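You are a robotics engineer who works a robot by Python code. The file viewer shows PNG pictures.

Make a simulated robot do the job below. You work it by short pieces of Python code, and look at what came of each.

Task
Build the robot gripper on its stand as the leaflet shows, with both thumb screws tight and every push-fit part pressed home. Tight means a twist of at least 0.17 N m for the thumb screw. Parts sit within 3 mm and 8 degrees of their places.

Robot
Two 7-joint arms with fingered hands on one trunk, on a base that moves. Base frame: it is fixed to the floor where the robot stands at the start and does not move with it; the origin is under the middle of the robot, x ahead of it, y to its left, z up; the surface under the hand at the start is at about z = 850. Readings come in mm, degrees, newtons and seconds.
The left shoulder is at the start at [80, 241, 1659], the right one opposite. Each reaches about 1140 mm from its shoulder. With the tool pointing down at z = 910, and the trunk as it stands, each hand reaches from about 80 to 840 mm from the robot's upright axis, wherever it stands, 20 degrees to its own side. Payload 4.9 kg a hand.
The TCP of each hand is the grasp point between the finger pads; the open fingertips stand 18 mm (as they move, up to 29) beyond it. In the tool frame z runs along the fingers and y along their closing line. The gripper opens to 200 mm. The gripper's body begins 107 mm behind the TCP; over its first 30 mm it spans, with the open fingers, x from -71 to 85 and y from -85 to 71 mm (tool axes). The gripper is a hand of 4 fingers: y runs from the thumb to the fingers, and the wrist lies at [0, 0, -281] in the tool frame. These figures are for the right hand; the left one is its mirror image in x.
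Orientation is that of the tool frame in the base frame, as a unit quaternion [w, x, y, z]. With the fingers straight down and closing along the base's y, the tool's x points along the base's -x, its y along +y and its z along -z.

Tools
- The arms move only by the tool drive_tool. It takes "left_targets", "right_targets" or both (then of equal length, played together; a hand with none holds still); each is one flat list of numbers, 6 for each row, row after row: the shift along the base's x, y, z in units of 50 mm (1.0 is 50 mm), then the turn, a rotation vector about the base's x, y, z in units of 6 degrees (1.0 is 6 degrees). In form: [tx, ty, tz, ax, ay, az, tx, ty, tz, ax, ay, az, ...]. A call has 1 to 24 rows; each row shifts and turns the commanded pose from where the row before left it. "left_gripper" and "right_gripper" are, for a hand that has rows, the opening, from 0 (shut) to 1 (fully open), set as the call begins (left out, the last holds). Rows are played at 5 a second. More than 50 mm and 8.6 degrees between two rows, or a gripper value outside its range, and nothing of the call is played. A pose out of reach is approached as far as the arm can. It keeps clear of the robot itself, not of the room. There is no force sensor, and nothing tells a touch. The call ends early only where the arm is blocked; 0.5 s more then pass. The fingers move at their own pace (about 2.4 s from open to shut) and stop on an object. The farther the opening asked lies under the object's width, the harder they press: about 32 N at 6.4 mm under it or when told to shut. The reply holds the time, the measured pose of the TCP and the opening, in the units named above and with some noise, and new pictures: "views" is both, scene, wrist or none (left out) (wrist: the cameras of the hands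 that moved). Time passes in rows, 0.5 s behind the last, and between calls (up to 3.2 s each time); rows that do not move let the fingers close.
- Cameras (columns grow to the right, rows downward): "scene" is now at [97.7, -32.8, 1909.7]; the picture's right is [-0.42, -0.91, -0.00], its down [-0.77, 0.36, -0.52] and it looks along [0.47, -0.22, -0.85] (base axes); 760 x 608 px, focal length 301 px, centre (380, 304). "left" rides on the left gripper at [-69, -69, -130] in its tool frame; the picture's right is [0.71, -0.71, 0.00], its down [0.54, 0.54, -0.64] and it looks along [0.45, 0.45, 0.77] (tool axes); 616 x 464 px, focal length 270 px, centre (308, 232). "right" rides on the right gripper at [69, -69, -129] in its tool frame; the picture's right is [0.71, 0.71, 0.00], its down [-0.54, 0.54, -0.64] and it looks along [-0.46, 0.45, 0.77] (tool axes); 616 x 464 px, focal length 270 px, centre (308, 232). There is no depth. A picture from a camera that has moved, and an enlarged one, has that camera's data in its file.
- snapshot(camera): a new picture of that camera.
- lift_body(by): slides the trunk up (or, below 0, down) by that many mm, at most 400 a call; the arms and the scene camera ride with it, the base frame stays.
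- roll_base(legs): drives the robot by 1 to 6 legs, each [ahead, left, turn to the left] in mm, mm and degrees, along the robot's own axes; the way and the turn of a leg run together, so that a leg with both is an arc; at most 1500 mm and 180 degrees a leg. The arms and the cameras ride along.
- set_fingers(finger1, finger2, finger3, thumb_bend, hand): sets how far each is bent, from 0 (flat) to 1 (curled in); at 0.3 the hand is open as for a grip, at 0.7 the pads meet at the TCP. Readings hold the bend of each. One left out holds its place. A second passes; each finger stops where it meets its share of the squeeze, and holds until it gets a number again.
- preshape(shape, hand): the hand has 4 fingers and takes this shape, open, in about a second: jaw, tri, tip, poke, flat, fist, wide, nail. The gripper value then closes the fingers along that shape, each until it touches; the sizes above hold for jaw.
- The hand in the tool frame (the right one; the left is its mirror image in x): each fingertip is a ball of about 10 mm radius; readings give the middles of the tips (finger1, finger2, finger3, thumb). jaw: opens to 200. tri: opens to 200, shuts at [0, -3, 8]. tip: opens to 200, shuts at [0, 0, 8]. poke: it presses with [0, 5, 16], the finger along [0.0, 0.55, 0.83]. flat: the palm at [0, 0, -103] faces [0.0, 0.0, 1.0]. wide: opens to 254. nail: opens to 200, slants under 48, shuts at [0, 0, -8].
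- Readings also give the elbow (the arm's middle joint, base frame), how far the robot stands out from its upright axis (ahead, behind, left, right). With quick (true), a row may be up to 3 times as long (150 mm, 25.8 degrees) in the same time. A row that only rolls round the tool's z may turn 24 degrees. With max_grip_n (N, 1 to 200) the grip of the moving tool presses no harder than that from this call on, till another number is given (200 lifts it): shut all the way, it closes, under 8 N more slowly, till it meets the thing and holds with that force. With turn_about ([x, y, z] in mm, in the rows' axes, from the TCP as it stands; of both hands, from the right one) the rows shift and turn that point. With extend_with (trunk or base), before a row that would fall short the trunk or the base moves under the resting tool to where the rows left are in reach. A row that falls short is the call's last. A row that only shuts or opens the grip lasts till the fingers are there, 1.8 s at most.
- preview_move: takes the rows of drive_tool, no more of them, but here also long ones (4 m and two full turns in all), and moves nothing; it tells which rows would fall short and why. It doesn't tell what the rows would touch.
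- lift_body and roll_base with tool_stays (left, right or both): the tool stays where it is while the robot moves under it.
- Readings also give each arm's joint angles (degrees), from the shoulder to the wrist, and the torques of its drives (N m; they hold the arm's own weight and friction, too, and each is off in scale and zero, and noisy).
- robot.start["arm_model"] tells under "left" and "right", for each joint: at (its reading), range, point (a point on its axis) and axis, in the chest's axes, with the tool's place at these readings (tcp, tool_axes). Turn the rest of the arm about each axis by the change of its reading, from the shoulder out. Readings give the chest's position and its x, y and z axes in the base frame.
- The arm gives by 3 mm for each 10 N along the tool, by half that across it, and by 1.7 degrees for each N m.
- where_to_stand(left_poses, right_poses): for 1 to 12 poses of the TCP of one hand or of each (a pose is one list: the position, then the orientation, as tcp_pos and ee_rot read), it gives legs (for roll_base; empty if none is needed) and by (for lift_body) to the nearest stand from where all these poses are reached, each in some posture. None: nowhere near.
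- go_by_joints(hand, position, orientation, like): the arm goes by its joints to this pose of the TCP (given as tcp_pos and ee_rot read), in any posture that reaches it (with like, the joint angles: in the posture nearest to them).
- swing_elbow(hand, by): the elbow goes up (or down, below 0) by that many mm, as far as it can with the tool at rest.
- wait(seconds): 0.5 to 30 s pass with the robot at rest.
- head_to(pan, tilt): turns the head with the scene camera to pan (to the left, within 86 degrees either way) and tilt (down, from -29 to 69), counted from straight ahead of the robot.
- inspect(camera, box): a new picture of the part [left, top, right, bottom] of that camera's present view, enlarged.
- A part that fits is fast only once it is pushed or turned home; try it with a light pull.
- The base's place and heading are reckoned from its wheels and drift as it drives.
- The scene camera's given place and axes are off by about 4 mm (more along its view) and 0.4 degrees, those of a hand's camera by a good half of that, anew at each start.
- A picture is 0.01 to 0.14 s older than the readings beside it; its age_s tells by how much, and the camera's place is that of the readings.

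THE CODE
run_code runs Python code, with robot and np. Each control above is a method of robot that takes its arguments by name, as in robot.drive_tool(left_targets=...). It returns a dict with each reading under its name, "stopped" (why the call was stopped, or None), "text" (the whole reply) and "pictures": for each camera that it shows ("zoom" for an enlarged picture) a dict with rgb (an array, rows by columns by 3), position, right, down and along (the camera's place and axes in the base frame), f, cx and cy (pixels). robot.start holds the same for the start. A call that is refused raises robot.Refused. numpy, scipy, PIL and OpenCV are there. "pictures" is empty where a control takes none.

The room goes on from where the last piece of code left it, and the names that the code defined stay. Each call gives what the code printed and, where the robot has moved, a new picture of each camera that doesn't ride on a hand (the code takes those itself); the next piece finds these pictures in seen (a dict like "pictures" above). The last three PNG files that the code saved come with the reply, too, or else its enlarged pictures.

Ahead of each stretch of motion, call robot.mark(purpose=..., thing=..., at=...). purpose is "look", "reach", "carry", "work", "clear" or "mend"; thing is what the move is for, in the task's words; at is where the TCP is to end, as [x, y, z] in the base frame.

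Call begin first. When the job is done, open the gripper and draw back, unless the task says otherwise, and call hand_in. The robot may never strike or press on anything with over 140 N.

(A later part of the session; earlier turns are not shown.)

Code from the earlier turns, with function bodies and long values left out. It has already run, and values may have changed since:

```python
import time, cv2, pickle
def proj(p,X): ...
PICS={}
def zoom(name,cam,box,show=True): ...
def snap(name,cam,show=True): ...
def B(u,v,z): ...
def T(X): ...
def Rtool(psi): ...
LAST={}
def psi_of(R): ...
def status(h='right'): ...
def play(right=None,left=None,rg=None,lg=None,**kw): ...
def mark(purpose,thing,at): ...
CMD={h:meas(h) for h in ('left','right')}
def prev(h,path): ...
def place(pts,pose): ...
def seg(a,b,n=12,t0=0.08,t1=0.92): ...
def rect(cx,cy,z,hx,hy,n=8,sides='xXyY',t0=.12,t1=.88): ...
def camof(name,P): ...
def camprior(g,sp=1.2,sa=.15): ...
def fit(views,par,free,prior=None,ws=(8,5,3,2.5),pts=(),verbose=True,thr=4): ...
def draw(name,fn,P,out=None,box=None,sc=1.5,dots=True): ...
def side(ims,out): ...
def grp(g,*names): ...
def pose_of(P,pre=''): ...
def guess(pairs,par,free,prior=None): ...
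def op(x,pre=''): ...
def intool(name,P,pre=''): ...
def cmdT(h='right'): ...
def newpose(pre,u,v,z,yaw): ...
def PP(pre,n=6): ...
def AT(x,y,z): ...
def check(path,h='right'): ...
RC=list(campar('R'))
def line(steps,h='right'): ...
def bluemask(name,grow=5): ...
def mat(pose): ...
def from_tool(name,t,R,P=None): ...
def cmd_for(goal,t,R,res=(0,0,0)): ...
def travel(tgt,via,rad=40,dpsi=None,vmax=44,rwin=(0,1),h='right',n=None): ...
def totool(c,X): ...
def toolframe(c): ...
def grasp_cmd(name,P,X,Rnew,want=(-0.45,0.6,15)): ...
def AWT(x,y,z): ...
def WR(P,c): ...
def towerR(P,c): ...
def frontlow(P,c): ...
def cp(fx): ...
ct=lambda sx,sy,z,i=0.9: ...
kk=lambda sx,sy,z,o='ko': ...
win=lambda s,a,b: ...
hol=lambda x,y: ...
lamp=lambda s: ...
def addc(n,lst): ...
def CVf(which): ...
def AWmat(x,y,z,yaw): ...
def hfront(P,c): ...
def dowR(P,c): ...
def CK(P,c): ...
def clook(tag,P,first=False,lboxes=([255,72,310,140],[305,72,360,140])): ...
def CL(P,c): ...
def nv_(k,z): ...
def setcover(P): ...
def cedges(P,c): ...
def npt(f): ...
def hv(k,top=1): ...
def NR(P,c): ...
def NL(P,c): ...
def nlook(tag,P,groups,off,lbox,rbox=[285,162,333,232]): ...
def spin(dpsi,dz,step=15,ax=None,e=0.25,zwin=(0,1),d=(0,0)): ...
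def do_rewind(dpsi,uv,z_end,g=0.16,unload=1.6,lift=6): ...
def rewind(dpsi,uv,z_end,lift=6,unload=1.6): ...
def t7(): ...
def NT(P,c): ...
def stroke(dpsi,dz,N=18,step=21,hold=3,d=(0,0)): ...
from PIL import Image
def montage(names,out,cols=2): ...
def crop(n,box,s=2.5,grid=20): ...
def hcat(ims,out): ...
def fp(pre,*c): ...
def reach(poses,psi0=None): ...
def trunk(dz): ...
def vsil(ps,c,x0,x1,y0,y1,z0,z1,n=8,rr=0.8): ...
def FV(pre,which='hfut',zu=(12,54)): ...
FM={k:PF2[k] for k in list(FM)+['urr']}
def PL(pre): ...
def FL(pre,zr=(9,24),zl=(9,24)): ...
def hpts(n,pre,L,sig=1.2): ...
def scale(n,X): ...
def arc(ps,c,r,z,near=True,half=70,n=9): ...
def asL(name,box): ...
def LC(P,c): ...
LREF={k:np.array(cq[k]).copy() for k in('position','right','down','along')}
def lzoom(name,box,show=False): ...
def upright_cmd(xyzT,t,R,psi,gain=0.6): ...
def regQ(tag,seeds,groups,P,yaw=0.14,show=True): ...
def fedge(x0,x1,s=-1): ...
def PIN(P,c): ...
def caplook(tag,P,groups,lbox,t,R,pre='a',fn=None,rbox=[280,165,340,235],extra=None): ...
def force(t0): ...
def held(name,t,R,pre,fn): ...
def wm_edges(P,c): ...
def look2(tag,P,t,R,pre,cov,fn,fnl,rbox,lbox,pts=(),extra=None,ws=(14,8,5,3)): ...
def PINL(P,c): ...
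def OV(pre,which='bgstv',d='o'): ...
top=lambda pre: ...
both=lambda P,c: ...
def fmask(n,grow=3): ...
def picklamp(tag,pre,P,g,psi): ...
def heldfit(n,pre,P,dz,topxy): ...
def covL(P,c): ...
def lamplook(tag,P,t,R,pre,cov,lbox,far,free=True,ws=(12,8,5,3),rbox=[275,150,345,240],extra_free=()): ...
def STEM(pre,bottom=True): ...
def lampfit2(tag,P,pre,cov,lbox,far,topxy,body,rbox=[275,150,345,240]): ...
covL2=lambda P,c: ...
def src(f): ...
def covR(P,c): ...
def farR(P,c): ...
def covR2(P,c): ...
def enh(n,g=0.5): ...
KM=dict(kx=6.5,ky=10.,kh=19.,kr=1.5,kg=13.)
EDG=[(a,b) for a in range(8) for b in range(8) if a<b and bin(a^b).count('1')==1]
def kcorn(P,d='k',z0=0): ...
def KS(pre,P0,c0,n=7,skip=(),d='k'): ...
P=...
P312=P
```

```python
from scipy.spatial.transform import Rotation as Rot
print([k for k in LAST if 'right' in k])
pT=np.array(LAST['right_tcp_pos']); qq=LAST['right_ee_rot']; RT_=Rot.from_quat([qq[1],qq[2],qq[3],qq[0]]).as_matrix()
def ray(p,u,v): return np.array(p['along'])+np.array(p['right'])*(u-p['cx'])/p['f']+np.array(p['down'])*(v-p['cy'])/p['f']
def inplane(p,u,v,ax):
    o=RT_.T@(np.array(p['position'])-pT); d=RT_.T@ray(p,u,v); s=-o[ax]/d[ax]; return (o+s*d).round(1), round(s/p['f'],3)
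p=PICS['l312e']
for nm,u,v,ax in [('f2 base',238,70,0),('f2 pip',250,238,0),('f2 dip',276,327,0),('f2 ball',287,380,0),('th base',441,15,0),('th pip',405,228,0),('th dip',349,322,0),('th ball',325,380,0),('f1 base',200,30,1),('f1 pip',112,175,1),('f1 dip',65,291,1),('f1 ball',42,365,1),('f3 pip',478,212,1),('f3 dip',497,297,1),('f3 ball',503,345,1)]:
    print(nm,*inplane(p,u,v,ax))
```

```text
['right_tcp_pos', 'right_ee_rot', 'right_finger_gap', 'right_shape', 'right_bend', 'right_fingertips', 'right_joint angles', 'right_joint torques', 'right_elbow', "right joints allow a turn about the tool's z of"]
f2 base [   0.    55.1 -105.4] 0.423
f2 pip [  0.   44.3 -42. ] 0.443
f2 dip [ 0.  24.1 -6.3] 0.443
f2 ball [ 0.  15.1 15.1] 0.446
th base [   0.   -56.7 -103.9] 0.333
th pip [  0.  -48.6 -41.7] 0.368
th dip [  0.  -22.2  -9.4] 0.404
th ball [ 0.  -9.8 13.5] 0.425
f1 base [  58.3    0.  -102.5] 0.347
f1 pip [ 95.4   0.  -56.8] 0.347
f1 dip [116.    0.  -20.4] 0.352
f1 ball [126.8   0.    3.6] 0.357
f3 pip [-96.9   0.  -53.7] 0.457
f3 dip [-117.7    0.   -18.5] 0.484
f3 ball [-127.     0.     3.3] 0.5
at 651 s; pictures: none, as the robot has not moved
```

```python
def Rlean(psi,th):
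    a=np.radians(psi); return Rot.from_rotvec(B(np.cos(a),np.sin(a),0)*np.radians(th)).as_matrix()@Rtool(psi)
RK=Rlean(138,5); tP=np.array([-0.3,0,12.8])
pK=B(-173.9+1.0+2.5,623.6-1.5+2.8,846.7+15+1.2+26)-RK@tP; print(T(pK))
mark('clear','lamp',(-266,608.5,1006))
r=play(right=line([(-0.5,0,4),(-0.6,0,5),(0,0,5)]))
mark('reach','pad',tuple(T(pK)))
path=travel((pK,RK),[(-250,610,1016),(-180,622,1012),(-168,627,960)],rad=35,vmax=30,rwin=(0.15,0.6))
check(path); print([tuple(T(p).round(0))+(round(psi_of(R)),) for p,R in path])
```

```text
[-169.85349755  625.50695246  901.67743886]
rows 10 q end [-40.  19.  44.  75.  -8. -91. -23.] min margin [ 57.  85. 101.  58. 146.  11. 149.] max step 9.5 leaf 88.9
[(np.float64(-259.0), np.float64(609.0), np.float64(1009.0), 105), (np.float64(-242.0), np.float64(612.0), np.float64(1013.0), 107), (np.float64(-219.0), np.float64(615.0), np.float64(1014.0), 115), (np.float64(-196.0), np.float64(619.0), np.float64(1011.0), 124), (np.float64(-178.0), np.float64(623.0), np.float64(996.0), 132), (np.float64(-172.0), np.float64(625.0), np.float64(974.0), 138), (np.float64(-170.0), np.float64(626.0), np.float64(950.0), 138), (np.float64(-169.0), np.float64(626.0), np.float64(926.0), 138), (np.float64(-170.0), np.float64(626.0), np.float64(909.0), 138), (np.float64(-170.0), np.float64(626.0), np.float64(902.0), 138)]
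at 652 s; pictures: scene
```

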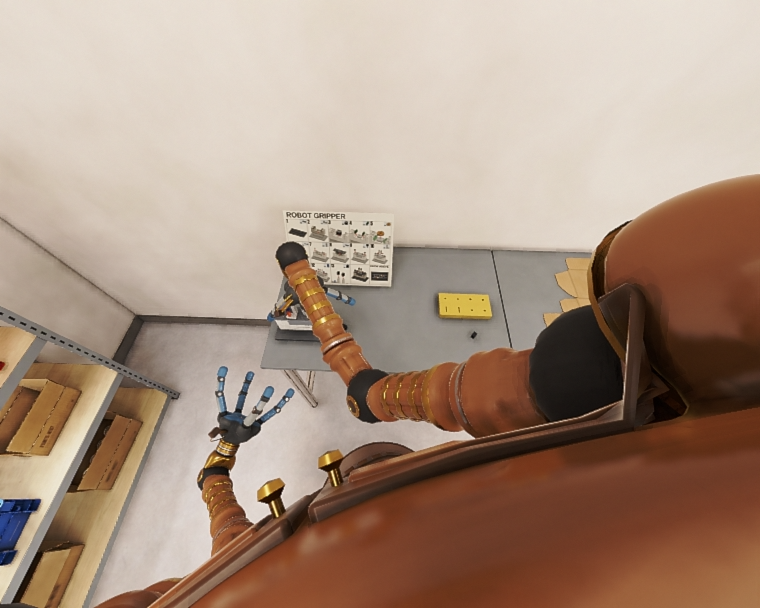

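```python
lzoom('l313a',[322,112,372,162],show=True)
path=travel((pK,RK),[(-250,610,1016),(-180,622,1012),(-168,627,960)],rad=35,vmax=30,rwin=(0.1,0.68),n=12)
check(path)
r=play(right=path,rg=0.165,max_grip_n=10); status()
snap('r313f','right'); lzoom('l313',[330,100,450,222],show=True)
```

```text
left shift [1.41 0.84 1.  ]
rows 12 q end [-40.  19.  44.  75.  -8. -91. -23.] min margin [ 57.  85. 101.  58. 146.  11. 149.] max step 6.4 leaf 88.9
right t=655.3 T [-171.   627.4  899.3] psi 137.81 tilt [-3.27 -3.72] | cmd [-169.9  625.5  901.7] psi 138.00 err [-1.1  1.9 -2.4] gap 32.8 stop None
   tips [[146.0, 0.3, -13.2], [-0.3, 26.3, 7.8], [-146.3, 0.0, -12.5], [1.1, -27.7, 8.9]] q [-39.9, 18.6, 43.5, 75.0, -8.0, -90.6, -22.7] tau [-0.46, 19.22, -2.68, 11.51, 0.11, -0.2, 0.02]
    left shift [1.26 0.13 1.  ]
at 655 s; pictures: scene, l313a.png, r313f.png, l313.png
```

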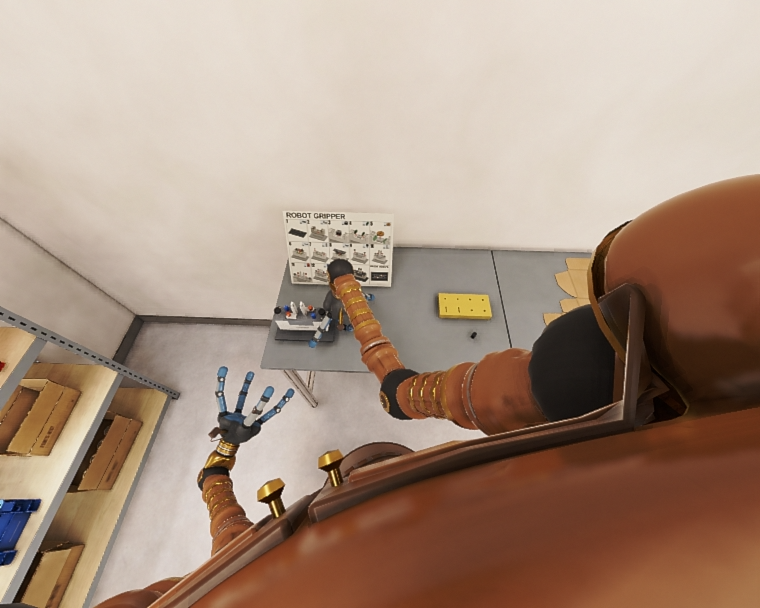

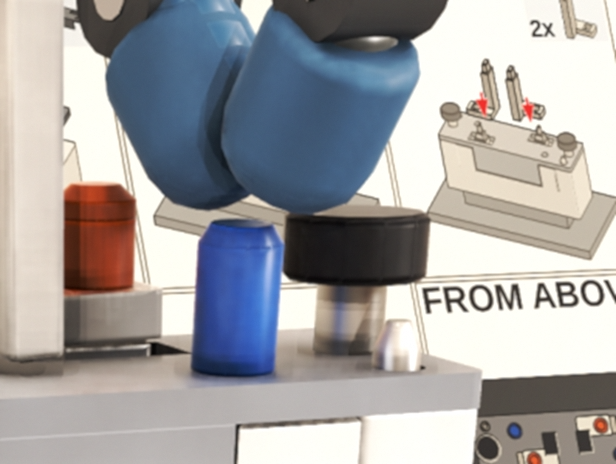

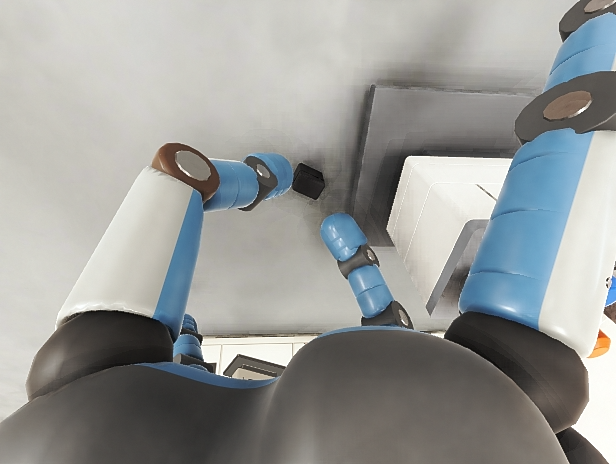

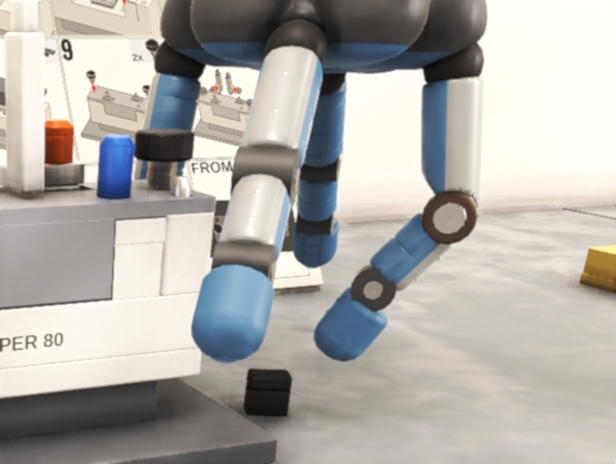

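```python
zoom('r313','right',[275,145,345,215],show=False); grp('R','r313','r313f'); bluemask('r313',3); zoom('r313g','right',[350,260,470,350])
lzoom('l313c',[355,183,407,222]); bluemask('l313c',3)
P=dict(P312); P.update({k:0 for k in RC})
print(proj(PICS['r313'],op((0,0,20),'K')(P)), proj(PICS['r313'],op((0,0,0),'K')(P)))
side([draw('r313',KS('K',P,PICS['r313']),P,sc=1),enh('r313')],'t1')
```

```text
left shift [1.27 0.13 1.  ]
[305.20056058 289.27332332] [293.33670523 206.76273568]
at 655 s; pictures: r313g.png, t1.png
```

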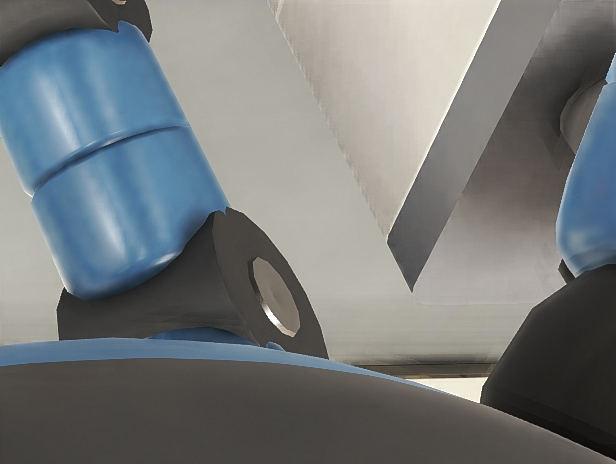

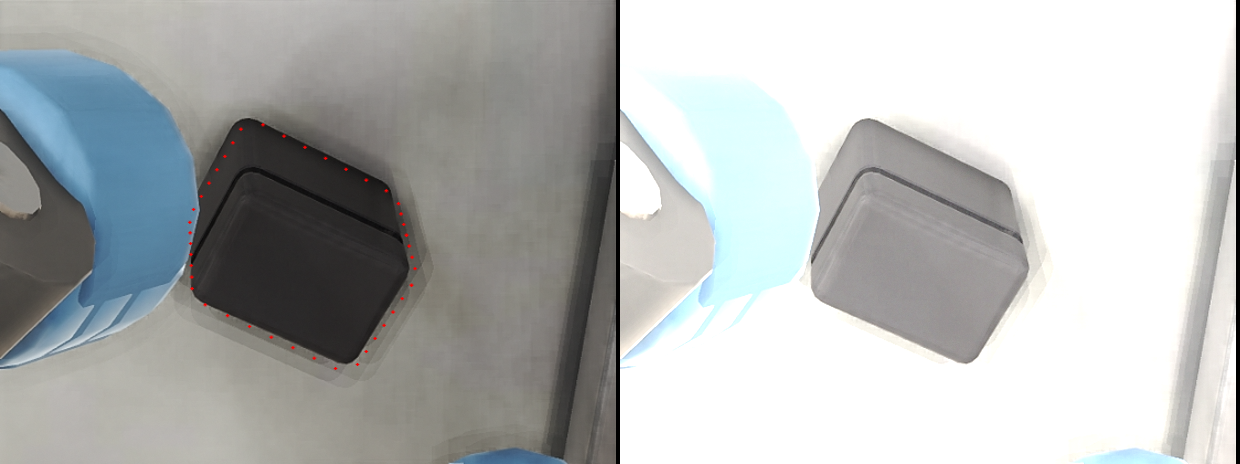

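```python
P=guess([('r313',300,278,op((0,0,19.8),'K'))],P,['R_x','R_y'])
P['R_z']=-1.2
pr=camprior('R',3,.1); pr['R_c']=(0.0,.15); pr['R_z']=(-1.2,.7); pr['kr']=(1.2,.4)
fk=KS('K',P,PICS['r313']); fl=KS('K',P,PICS['l313c'])
P=fit([('r313',fk),('l313c',fl),('s312a',KS('M',P,PICS['s312a']))],P,list(RC)+['Ku','Kv','Kyaw','Mu','Mv','Myaw','kx','ky','kh','kr'],prior=pr,ws=(12,8,5,3))
side([draw('r313',fk,P,sc=1),draw('l313c',fl,P,sc=1)],'t1'); P313=P
t,R=intool('r313',P,'K'); print('pad in tool',t.round(2),(t+R@[0,0,15]).round(2)); print(R.round(3))
X=op((0,0,15),'K')(P)
g=grasp_cmd('r313',P,X,RK,want=(-0.3,-0.5,12.8)); print(g, cmdT())
# housing corner in tool frame at the grasp
c=camof('r313',P); O,Rt=toolframe(c); Og=O+B(*(g-cmdT()))
for z in (0,20,40,60,74.5): print(z,(Rt.T@(B(*AT(90,28,z))-Og)).round(1))
print('screw',(Rt.T@(B(*AT(79,0,97.5))-Og)).round(1))
```

```text
guess {'R_x': 1.32, 'R_y': -0.01} rms 0.00
R_x=1.01(0.43), R_y=0.58(0.45), R_z=-0.99(0.45), R_a=0.01(0.10), R_b=-0.03(0.10), R_c=-0.04(0.15), Ku=-174.30(0.16), Kv=623.10(0.24), Kyaw=64.44(0.30), Mu=322.44(0.09), Mv=607.58(0.11), Myaw=-40.56(0.44), kx=6.96(0.05), ky=9.86(0.06), kh=19.93(0.16), kr=1.18(0.25)
    ['r313 35/42 med 0.18', 'l313c 42/42 med 0.30', 's312a 42/42 med 0.53']
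pad in tool [-0.94 -0.89 52.78] [ 0.38 -0.89 37.83]
[[-0.955  0.283  0.088]
 [ 0.283  0.959 -0.   ]
 [-0.084  0.025 -0.996]]
[-171.49522063  623.12498606  876.83706622] [-169.85349755  625.50695246  901.67743886]
0 [14.1 58.5 -3.2]
20 [ 15.9  58.5 -23.1]
40 [ 17.6  58.5 -43. ]
60 [ 19.4  58.5 -63. ]
74.5 [ 20.7  58.5 -77.4]
screw [ 50.8  48.1 -97.8]
at 655 s; pictures: t1.png
```

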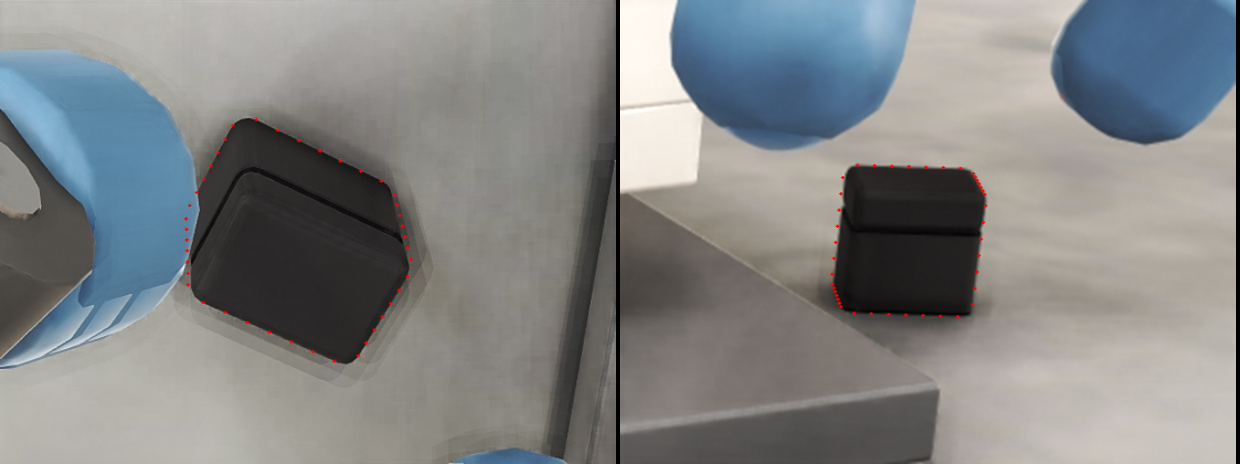

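```python
p=PICS['r313g']; o=totool(p,np.array(p['position'])); d=totool(p,np.array(p['position'])+ray(p,275,298))-o
for y in (54,58,62): print((o+d*(y-o[1])/d[1]).round(1))
RK2=Rlean(139.5,5.3)
g=grasp_cmd('r313',P313,X,RK2,want=(-0.3,-0.5,12.8)); print(g)
p0,R0=CMD['right']; rv=Rot.from_matrix(RK2@R0.T).as_rotvec(); dd=B(*g)-p0; dd[2]-=0.5
path=[(p0+np.array([dd[0]*a,dd[1]*a,dd[2]*b]),Rot.from_rotvec(rv*a).as_matrix()@R0) for a,b in[(.5,.2),(.9,.5),(1,.78),(1,.94),(1,1)]]
t0=np.array(LAST['right_joint torques'])
r=play(right=path); status(); print(force(t0))
zoom('r314','right',[275,160,345,230]); zoom('r314g','right',[350,260,470,350]); lzoom('l314',[330,100,450,222],show=True)
```

```text
[ 15.   54.  -48.8]
[ 13.3  58.  -46.2]
[ 11.5  62.  -43.7]
[-171.47670431  623.18035618  876.83254873]
right t=656.6 T [-171.4  623.1  874.6] psi 139.21 tilt [-3.25 -3.99] | cmd [-171.5  623.2  876.3] psi 139.50 err [ 0.1 -0.1 -1.7] gap 32.8 stop None
   tips [[146.0, 0.3, -13.2], [-0.3, 26.3, 7.8], [-146.3, 0.0, -12.5], [1.1, -27.7, 8.9]] q [-38.9, 19.0, 43.0, 70.9, -8.0, -87.2, -23.9] tau [-0.2, 19.86, -2.65, 11.41, -0.05, -0.25, 0.02]
(np.float64(0.2499999999999991), np.float64(-0.6400000000000006))
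    left shift [1.32 0.03 0.99]
at 657 s; pictures: scene, r314.png, r314g.png, l314.png
```

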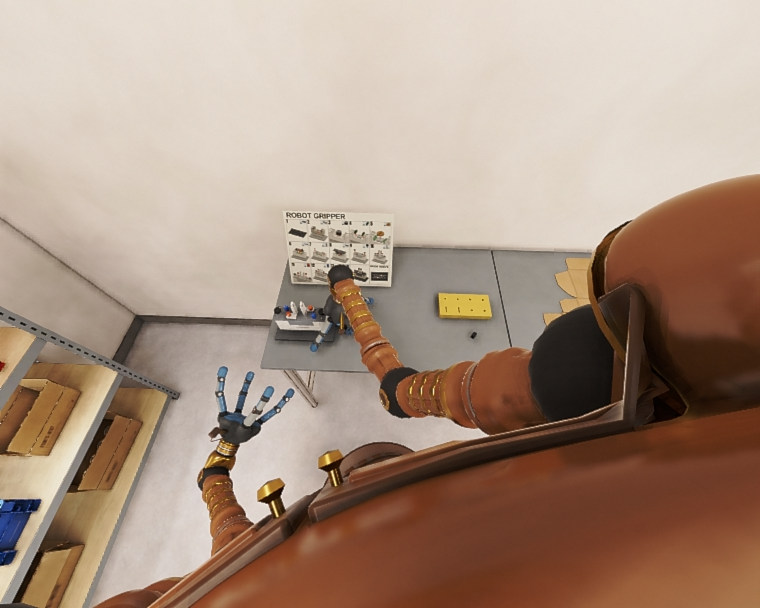

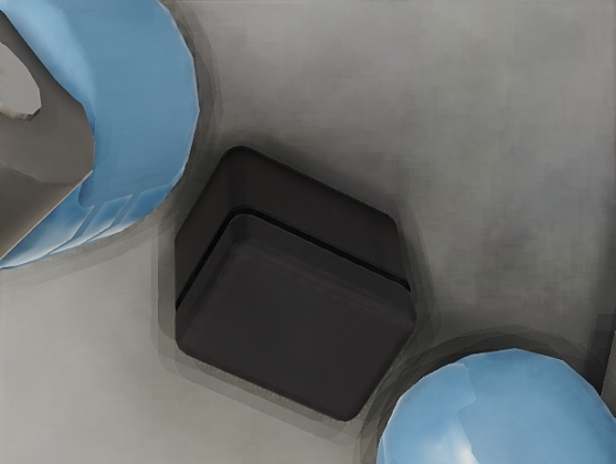

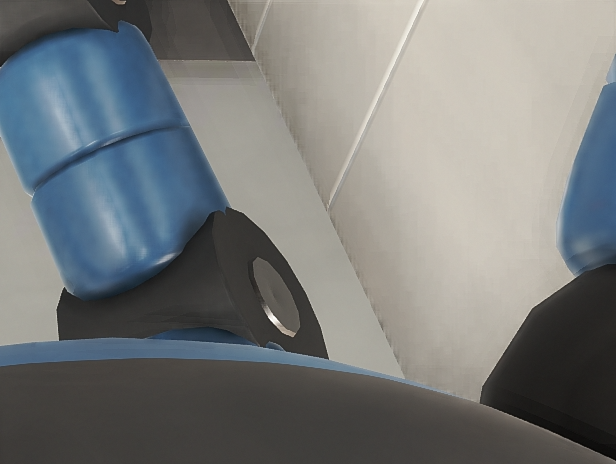

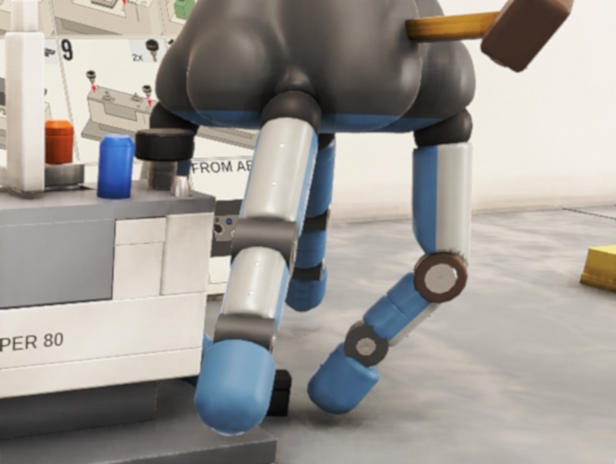

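```python
grp('R','r314'); bluemask('r314',3)
P=dict(P313); P=guess([('r314',295,323,op((0,0,19.8),'K'))],P,['R_x','R_y'])
fk=KS('K',P,PICS['r314'])
P=fit([('r314',fk)],P,list(RC),prior=pr,ws=(12,8,5,3))
t,R=intool('r314',P,'K'); print('pad in tool',t.round(2),(t+R@[0,0,15]).round(2)); print(R.round(3)); P314=P
side([draw('r314',fk,P,sc=1)],'t1')
```

```text
guess {'R_x': 2.36, 'R_y': 1.33} rms 0.00
R_x=1.08(0.35), R_y=1.68(0.33), R_z=-0.98(0.26), R_a=0.01(0.09), R_b=-0.01(0.10), R_c=-0.08(0.13)
    ['r314 39/42 med 0.40']
pad in tool [-2.18 -0.16 27.73] [-0.84 -0.19 12.79]
[[-0.961  0.262  0.089]
 [ 0.262  0.965 -0.002]
 [-0.086  0.022 -0.996]]
at 657 s; pictures: t1.png
```

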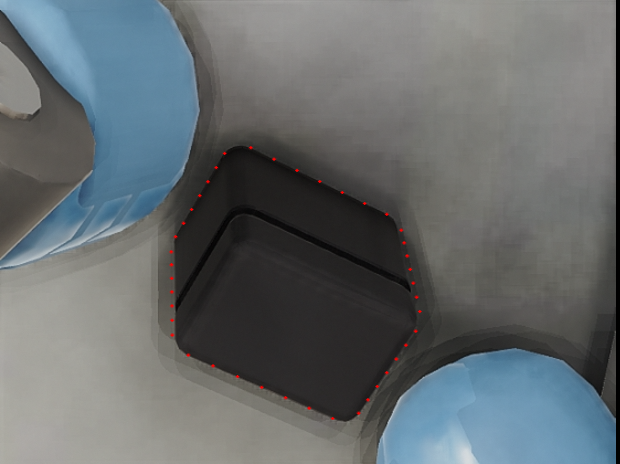

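```python
r=play(right=line([(0.1,0.1,0),(0.1,0.1,0),(0.05,0.05,0.05),(0,0,0.1)]),rg=0.0,max_grip_n=10); status(); print(force(t0))
zoom('r315a','right',[275,160,345,230])
if 14<LAST['right_finger_gap']<26:
    mark('carry','pad',(-333,624,1052))
    r=play(right=line([(0.3,0.3,4),(0.7,0.7,8),(1,1,10),(0.5,0.5,5)])); status()
    zoom('r315','right',[275,160,345,230]); lzoom('l315',[355,160,407,199],show=True)
```

```text
right t=658.6 T [-171.5  623.3  874.8] psi 139.21 tilt [-3.25 -3.99] | cmd [-171.2  623.4  876.5] psi 139.50 err [-0.2 -0.1 -1.7] gap 19.2 stop None
   tips [[127.2, -0.6, 2.1], [-0.6, 18.6, 7.4], [-122.7, 0.1, 4.7], [-0.4, -17.2, 6.8]] q [-38.9, 18.9, 43.0, 70.9, -8.0, -87.1, -23.9] tau [0.04, 19.96, -2.57, 11.08, 0.08, -0.3, -0.03]
(np.float64(1.0749999999999993), np.float64(-0.740000000000002))
right t=659.8 T [-169.6  627.1  901.4] psi 139.21 tilt [-3.36 -3.98] | cmd [-168.7  625.9  903.5] psi 139.50 err [-0.8  1.1 -2.1] gap 19.2 stop None
   tips [[116.7, 0.3, 6.2], [0.0, 16.6, 6.9], [-114.5, 0.4, 5.9], [-0.4, -17.2, 6.8]] q [-40.6, 18.9, 44.7, 75.3, -8.4, -91.1, -24.5] tau [0.51, 19.85, -2.83, 10.95, -0.08, -0.36, -0.08]
    left shift [0.96 0.56 0.99]
at 660 s; pictures: scene, r315a.png, r315.png, l315.png
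```

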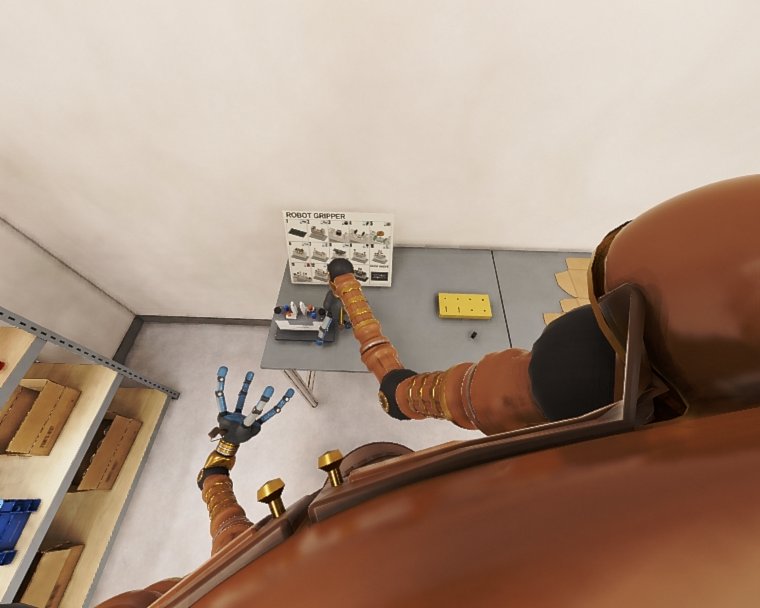

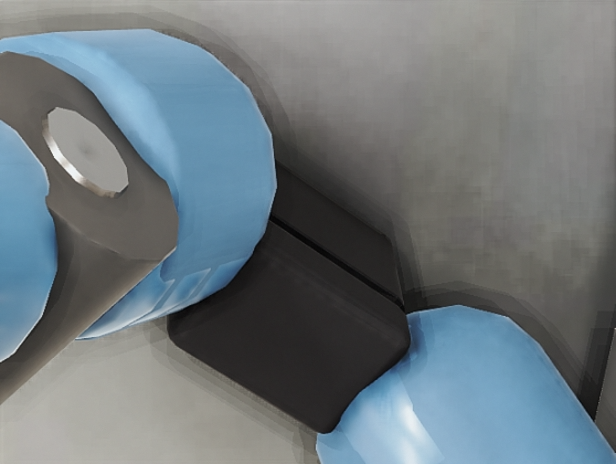

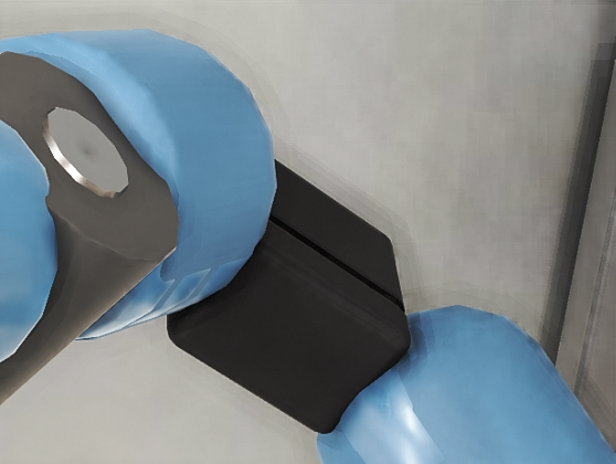

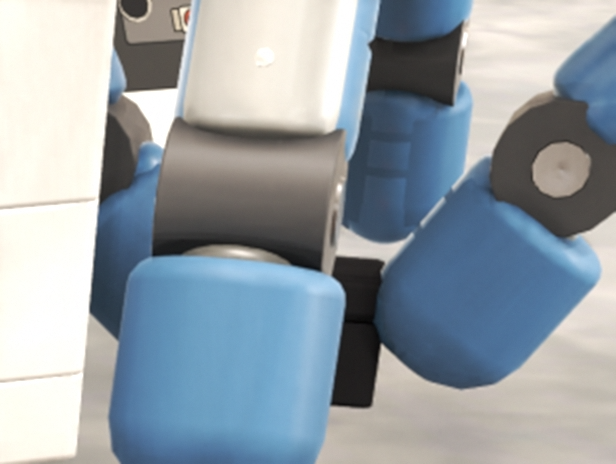

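```python
grp('R','r315'); bluemask('r315',4)
KM=dict(kx=6.97,ky=9.9,kh=19.95,kr=1.2)
def KG(pre,P0,c0,n=7,d='k'):
    """silhouette plus the groove on the faces turned to the camera"""
    f=KS(pre,P0,c0,n); return f
P=dict(P314); P.update(KM)
t,R=intool('r314',P314,'K'); P.update(zip(PP('K'),from_tool('r315',t,R,P))); P['Kyaw']-=10
fk=KS('K',P,PICS['r315'])
side([draw('r315',fk,P,sc=1)],'t0')
P=fit([('r315',fk)],P,PP('K'),prior={'Kz':(P['Kz'],.4),'Krx':(0,2),'Kry':(0,2)},ws=(14,8,5,3))
tK,RKt=intool('r315',P,'K'); print('pad in tool',tK.round(2),(tK+RKt@[0,0,15]).round(2)); print(RKt.round(3)); P315=P
side([draw('r315',fk,P,sc=1)],'t1')
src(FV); print(FM)
```

```text
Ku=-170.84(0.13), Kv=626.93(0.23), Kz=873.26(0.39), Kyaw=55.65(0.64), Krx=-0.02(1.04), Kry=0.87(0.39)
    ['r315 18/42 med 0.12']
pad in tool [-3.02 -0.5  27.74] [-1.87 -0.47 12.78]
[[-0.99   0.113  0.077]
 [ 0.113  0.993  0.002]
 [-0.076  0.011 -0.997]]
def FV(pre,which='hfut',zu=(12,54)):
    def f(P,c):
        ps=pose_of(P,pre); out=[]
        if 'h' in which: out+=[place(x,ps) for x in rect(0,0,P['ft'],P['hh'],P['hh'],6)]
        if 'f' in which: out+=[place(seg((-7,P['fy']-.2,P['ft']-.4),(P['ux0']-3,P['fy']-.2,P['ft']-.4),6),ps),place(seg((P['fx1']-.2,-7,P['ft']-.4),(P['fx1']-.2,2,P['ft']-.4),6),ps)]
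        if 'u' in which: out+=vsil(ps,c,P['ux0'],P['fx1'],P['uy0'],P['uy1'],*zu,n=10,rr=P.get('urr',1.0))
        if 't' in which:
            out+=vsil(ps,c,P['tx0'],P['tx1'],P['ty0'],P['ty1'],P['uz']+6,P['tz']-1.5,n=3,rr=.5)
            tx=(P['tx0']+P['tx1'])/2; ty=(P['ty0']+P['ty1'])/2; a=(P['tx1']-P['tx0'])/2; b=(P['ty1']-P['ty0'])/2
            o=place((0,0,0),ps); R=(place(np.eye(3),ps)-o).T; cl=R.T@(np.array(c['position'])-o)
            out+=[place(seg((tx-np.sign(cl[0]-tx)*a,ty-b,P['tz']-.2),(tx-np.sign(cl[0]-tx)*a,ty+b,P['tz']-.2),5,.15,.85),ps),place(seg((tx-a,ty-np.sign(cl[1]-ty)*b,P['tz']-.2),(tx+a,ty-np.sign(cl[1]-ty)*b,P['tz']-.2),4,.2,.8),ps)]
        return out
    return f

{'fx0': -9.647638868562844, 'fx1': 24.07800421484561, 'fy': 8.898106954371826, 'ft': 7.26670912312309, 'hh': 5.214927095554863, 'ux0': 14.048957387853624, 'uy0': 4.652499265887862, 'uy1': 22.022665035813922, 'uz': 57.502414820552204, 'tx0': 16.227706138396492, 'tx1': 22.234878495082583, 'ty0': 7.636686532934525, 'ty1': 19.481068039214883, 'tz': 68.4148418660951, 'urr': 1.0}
at 660 s; pictures: t0.png, t1.png
```

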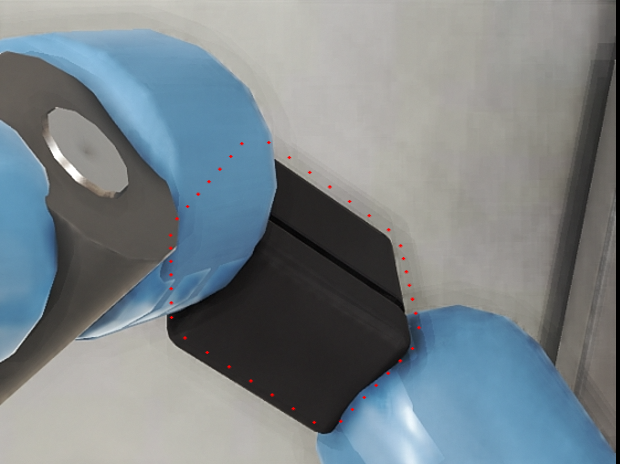

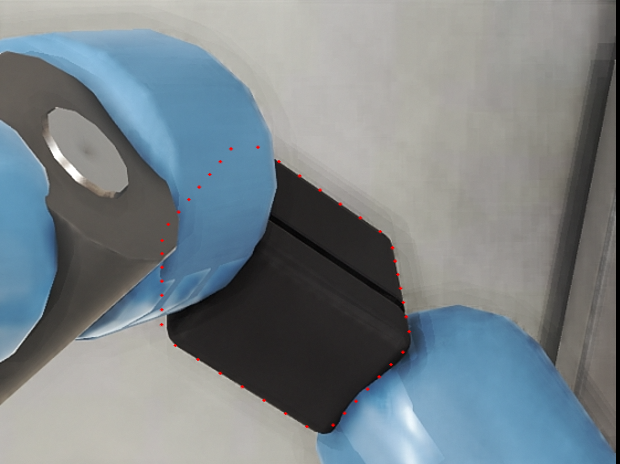

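```python
g=AWT(-16.8,0.3,146+11)+np.array([1.0,-1.0,1.8]); print(g)
goal=mat(pose_of(newpose('G',g[0],g[1],g[2],-0.45),'G'))
pg,Rg=cmd_for(goal,tK,RKt); print(T(pg),psi_of(Rg))
path=travel((pg,Rg),[(-168,627,1000),(-175,626,1066),(-250,624,T(pg)[2]+1)],rad=45,vmax=36,rwin=(0.36,0.95),n=14)
check(path); print([tuple(int(x) for x in T(p).round(0))+(round(psi_of(R)),) for p,R in path]); print(prev('right',path))
```

```text
[-332.59674235  623.84659437 1037.7       ]
[-333.41456825  624.39252889 1065.59094162] 83.05384969294589
Traceback (most recent call last):
  File "code416", line 5, in <module>
    check(path); print([tuple(int(x) for x in T(p).round(0))+(round(psi_of(R)),) for p,R in path]); print(prev('right',path))
    ~~~~~^^^^^^
  File "code51", line 5, in check
    qs=simik(h,path,LAST[h+'_joint angles']); rg=np.array(AM[h]['range'])
  File "code46", line 8, in simik
    ch=ch or LAST['chest position']; q=np.array(q,float); out=[]; p0,R0,_=fk(h,q,ch); sp_,sR=start or CMD[h]; off=p0-sp_; rg=np.array(AM[h]['range'])
                                                                          ~~^^^^^^^^
TypeError: KS.<locals>.f() takes 2 positional arguments but 3 were given
at 660 s; pictures: none, as the robot has not moved
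```

```python
import linecache
s_=''.join(linecache.cache['code11'][2]); exec(s_[s_.index('def fk('):s_.index('def ik(')],globals())
check(path); print([tuple(int(x) for x in T(p).round(0))+(round(psi_of(R)),) for p,R in path]); print(prev('right',path))
```

```text
rows 14 q end [-52.  36.  50.  78. -24. -99.  36.] min margin [ 55.  85.  97.  53. 140.   5. 136.] max step 8.7 leaf 90.9
[(-169, 626, 911, 139), (-169, 626, 926, 139), (-168, 626, 949, 139), (-168, 627, 976, 139), (-169, 627, 1003, 139), (-171, 627, 1031, 136), (-181, 626, 1056, 128), (-206, 625, 1066, 120), (-233, 625, 1066, 113), (-261, 624, 1066, 105), (-288, 624, 1066, 97), (-311, 624, 1066, 89), (-326, 624, 1066, 84), (-333, 624, 1066, 83)]
every row is in reach
at 660 s; pictures: scene
```

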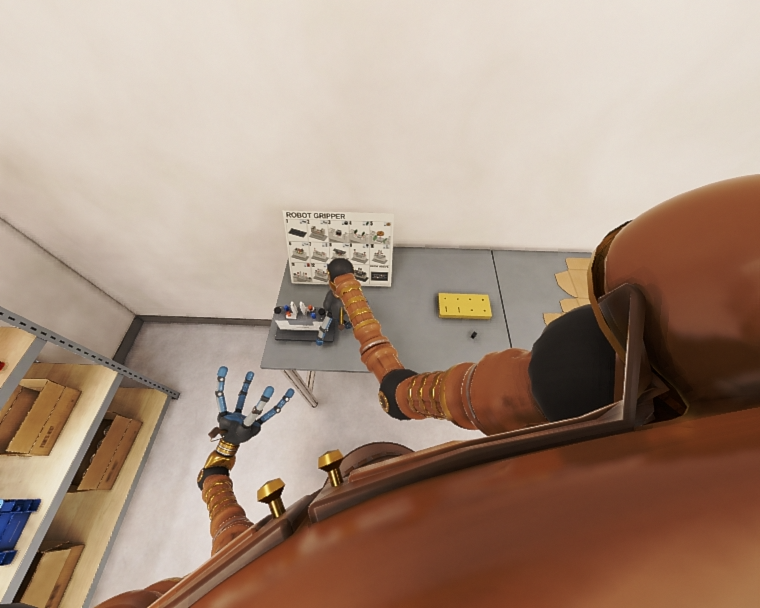

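```python
lzoom('l316t',[282,88,332,126])
mark('carry','pad',tuple(T(pg)))
r=play(right=path); status()
snap('r316f','right'); zoom('r316','right',[268,125,358,230]); lzoom('l316',[275,72,335,117],show=True)
```

```text
left shift [0.95 0.56 0.99]
right t=663.1 T [-334.5  625.3 1063.6] psi 83.00 tilt [-4.21  0.57] | cmd [-333.4  624.4 1065.6] psi 83.05 err [-1.1  0.9 -2. ] gap 18.9 stop None
   tips [[115.7, -0.4, 6.5], [0.2, 18.2, 7.0], [-115.8, 0.4, 6.4], [-0.4, -17.2, 6.8]] q [-51.6, 36.0, 49.8, 78.1, -23.7, -99.0, 36.6] tau [-0.46, 26.4, -6.16, 10.87, 0.1, 0.0, -0.03]
    left shift [ 2.39 -0.57  1.  ]
at 663 s; pictures: scene, r316f.png, r316.png, l316.png
```

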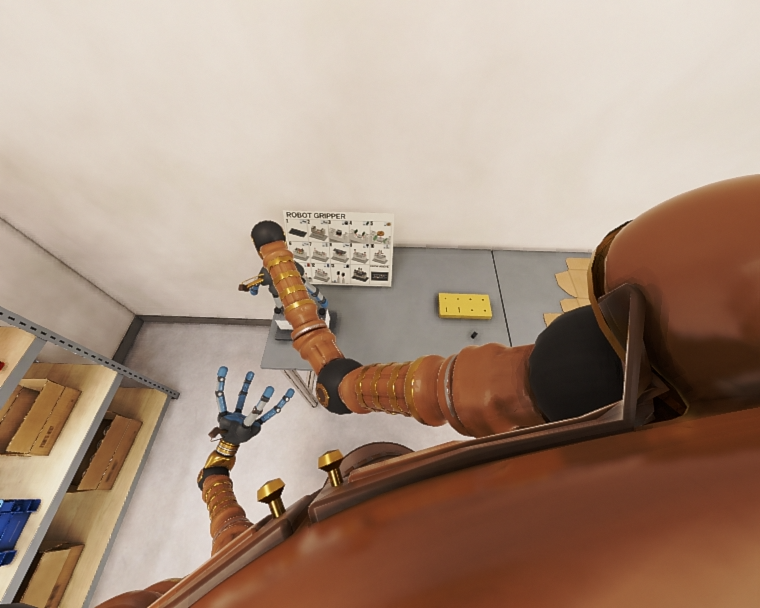

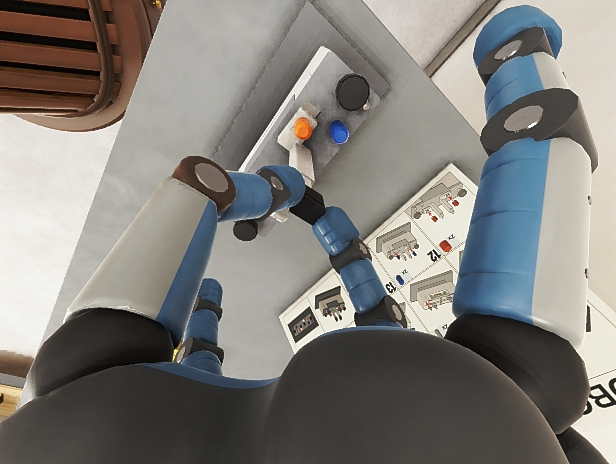

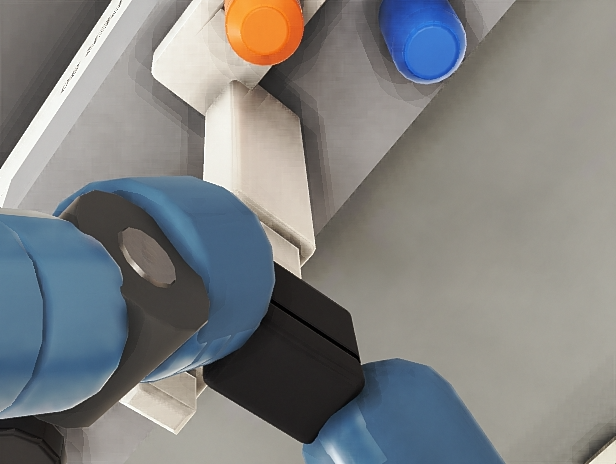

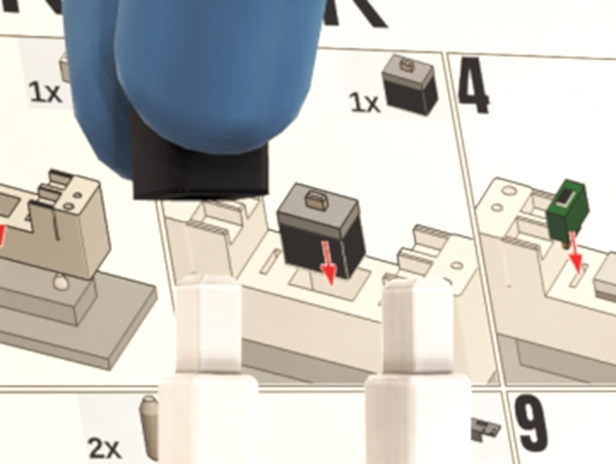

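```python
WM=dict(wux=5.0,wuy=8.7,wtx=3.0,wty=5.95,wsh=10.9)
def WV(pre,which,zu=(-52,-14)):
    def f(P,c):
        ps=pose_of(P,pre); out=[]; a,b,x,y,s=P['wux'],P['wuy'],P['wtx'],P['wty'],P['wsh']
        if 'u' in which: out+=vsil(ps,c,-a,a,-b,b,*zu,n=10,rr=1.0)
        if 't' in which: out+=vsil(ps,c,-x,x,-y,y,-s+1.5,-1.8,n=6,rr=.5)
        if 'T' in which: out+=vsil(ps,c,-x,x,-y,y,-s+1.5,-1.8,n=6,rr=.5)[:1]
        if 'U' in which: out+=vsil(ps,c,-x,x,-y,y,-s+1.5,-1.8,n=6,rr=.5)[1:]
        if 'p' in which: out.append(place(seg((-x,-y,0),(x,-y,0),6,.2,.8),ps))
        if 's' in which: out.append(place(seg((-a+.3,-2,-s-.3),(-a+.3,b,-s-.3),8,.1,.85),ps))
        if 'S' in which: out.append(place(seg((-a+.3,b-.3,-s-.3),(0,b-.3,-s-.3),4,.25,.8),ps))
        if 'b' in which: out.append(place(seg((-x,-2,-s),(-x,y,-s),7,.1,.9),ps))
        return out
    return f
zoom('r316b','right',[262,150,365,228],show=False); grp('R','r316','r316b','r316f'); bluemask('r316b',4); bluemask('r316',4); bluemask('l316',3)
P=setcover(P315); P.update(WM); t=AT(-16.8,0.3,146); P.update(newpose('W',t[0],t[1],t[2],-0.4)); P.update({k:0 for k in RC})
P=guess([('l316',208,279,op((0,0,0),'W'))],P,['Wu','Wz'])
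P=guess([('r316',315,248,op((-4.7,8.4,-11.2),'W')),('r316',424,52,cp((-50,13.54,29)))],P,['R_x','R_y','R_z'],prior={'R_z':(-1,1)})
P.update(zip(PP('K'),from_tool('r316b',tK,RKt,P)))
kr_=KS('K',P,PICS['r316b']); kl_=KS('K',P,PICS['l316'])
side([draw('r316b',lambda P,c:kr_(P,c)+WV('W','utsSb')(P,c),P,sc=1),draw('l316',lambda P,c:kl_(P,c)+WV('W','utp',(-24,-13))(P,c),P,sc=1)],'t1')
Image.fromarray(crop('r316b',(180,60,420,300),3.5,20)).save('c1.png')
```

```text
guess {'Wu': -331.53, 'Wz': 1025.21} rms 0.00
guess {'R_x': 0.48, 'R_y': -2.95, 'R_z': 1.49} rms 1.63
at 663 s; pictures: t1.png, c1.png
```

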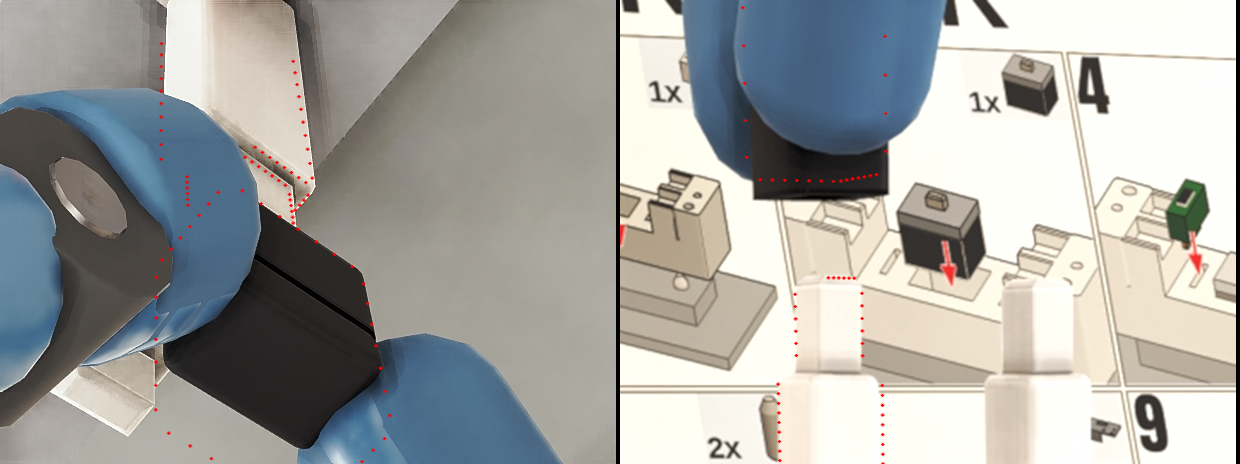

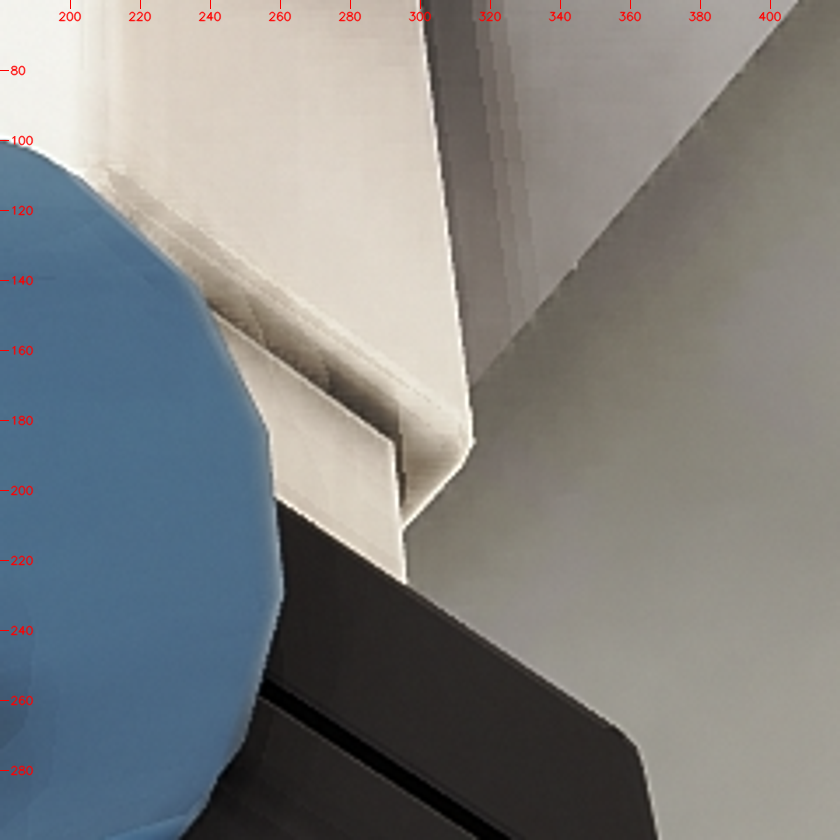

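```python
print({k:P[k] for k in KM})
P.update(KM); P['R_z']=-1
P=guess([('r316b',313,186,op((-4.7,8.4,-11.2),'W')),('r316',424,52,cp((-50,13.54,29)))],P,['R_x','R_y'])
P.update(zip(PP('K'),from_tool('r316b',tK,RKt,P)))
kr_=KS('K',P,PICS['r316b']); kl_=KS('K',P,PICS['l316'])
side([draw('r316b',lambda P,c:kr_(P,c)+WV('W','utsSb')(P,c),P,sc=1),draw('l316',lambda P,c:kl_(P,c)+WV('W','utp',(-24,-13))(P,c),P,sc=1)],'t1')
Image.fromarray(crop('l316',(110,120,290,400),3,20)).save('c1.png')
Image.fromarray(cv2.resize(enh('l316',0.6)[130:220,110:290],None,fx=5,fy=5,interpolation=cv2.INTER_CUBIC)).save('c2.png')
```

```text
{'kx': 6.97, 'ky': 9.9, 'kh': 31.53, 'kr': 1.2}
guess {'R_x': 1.07, 'R_y': -3.99} rms 2.63
at 663 s; pictures: t1.png, c1.png, c2.png
```

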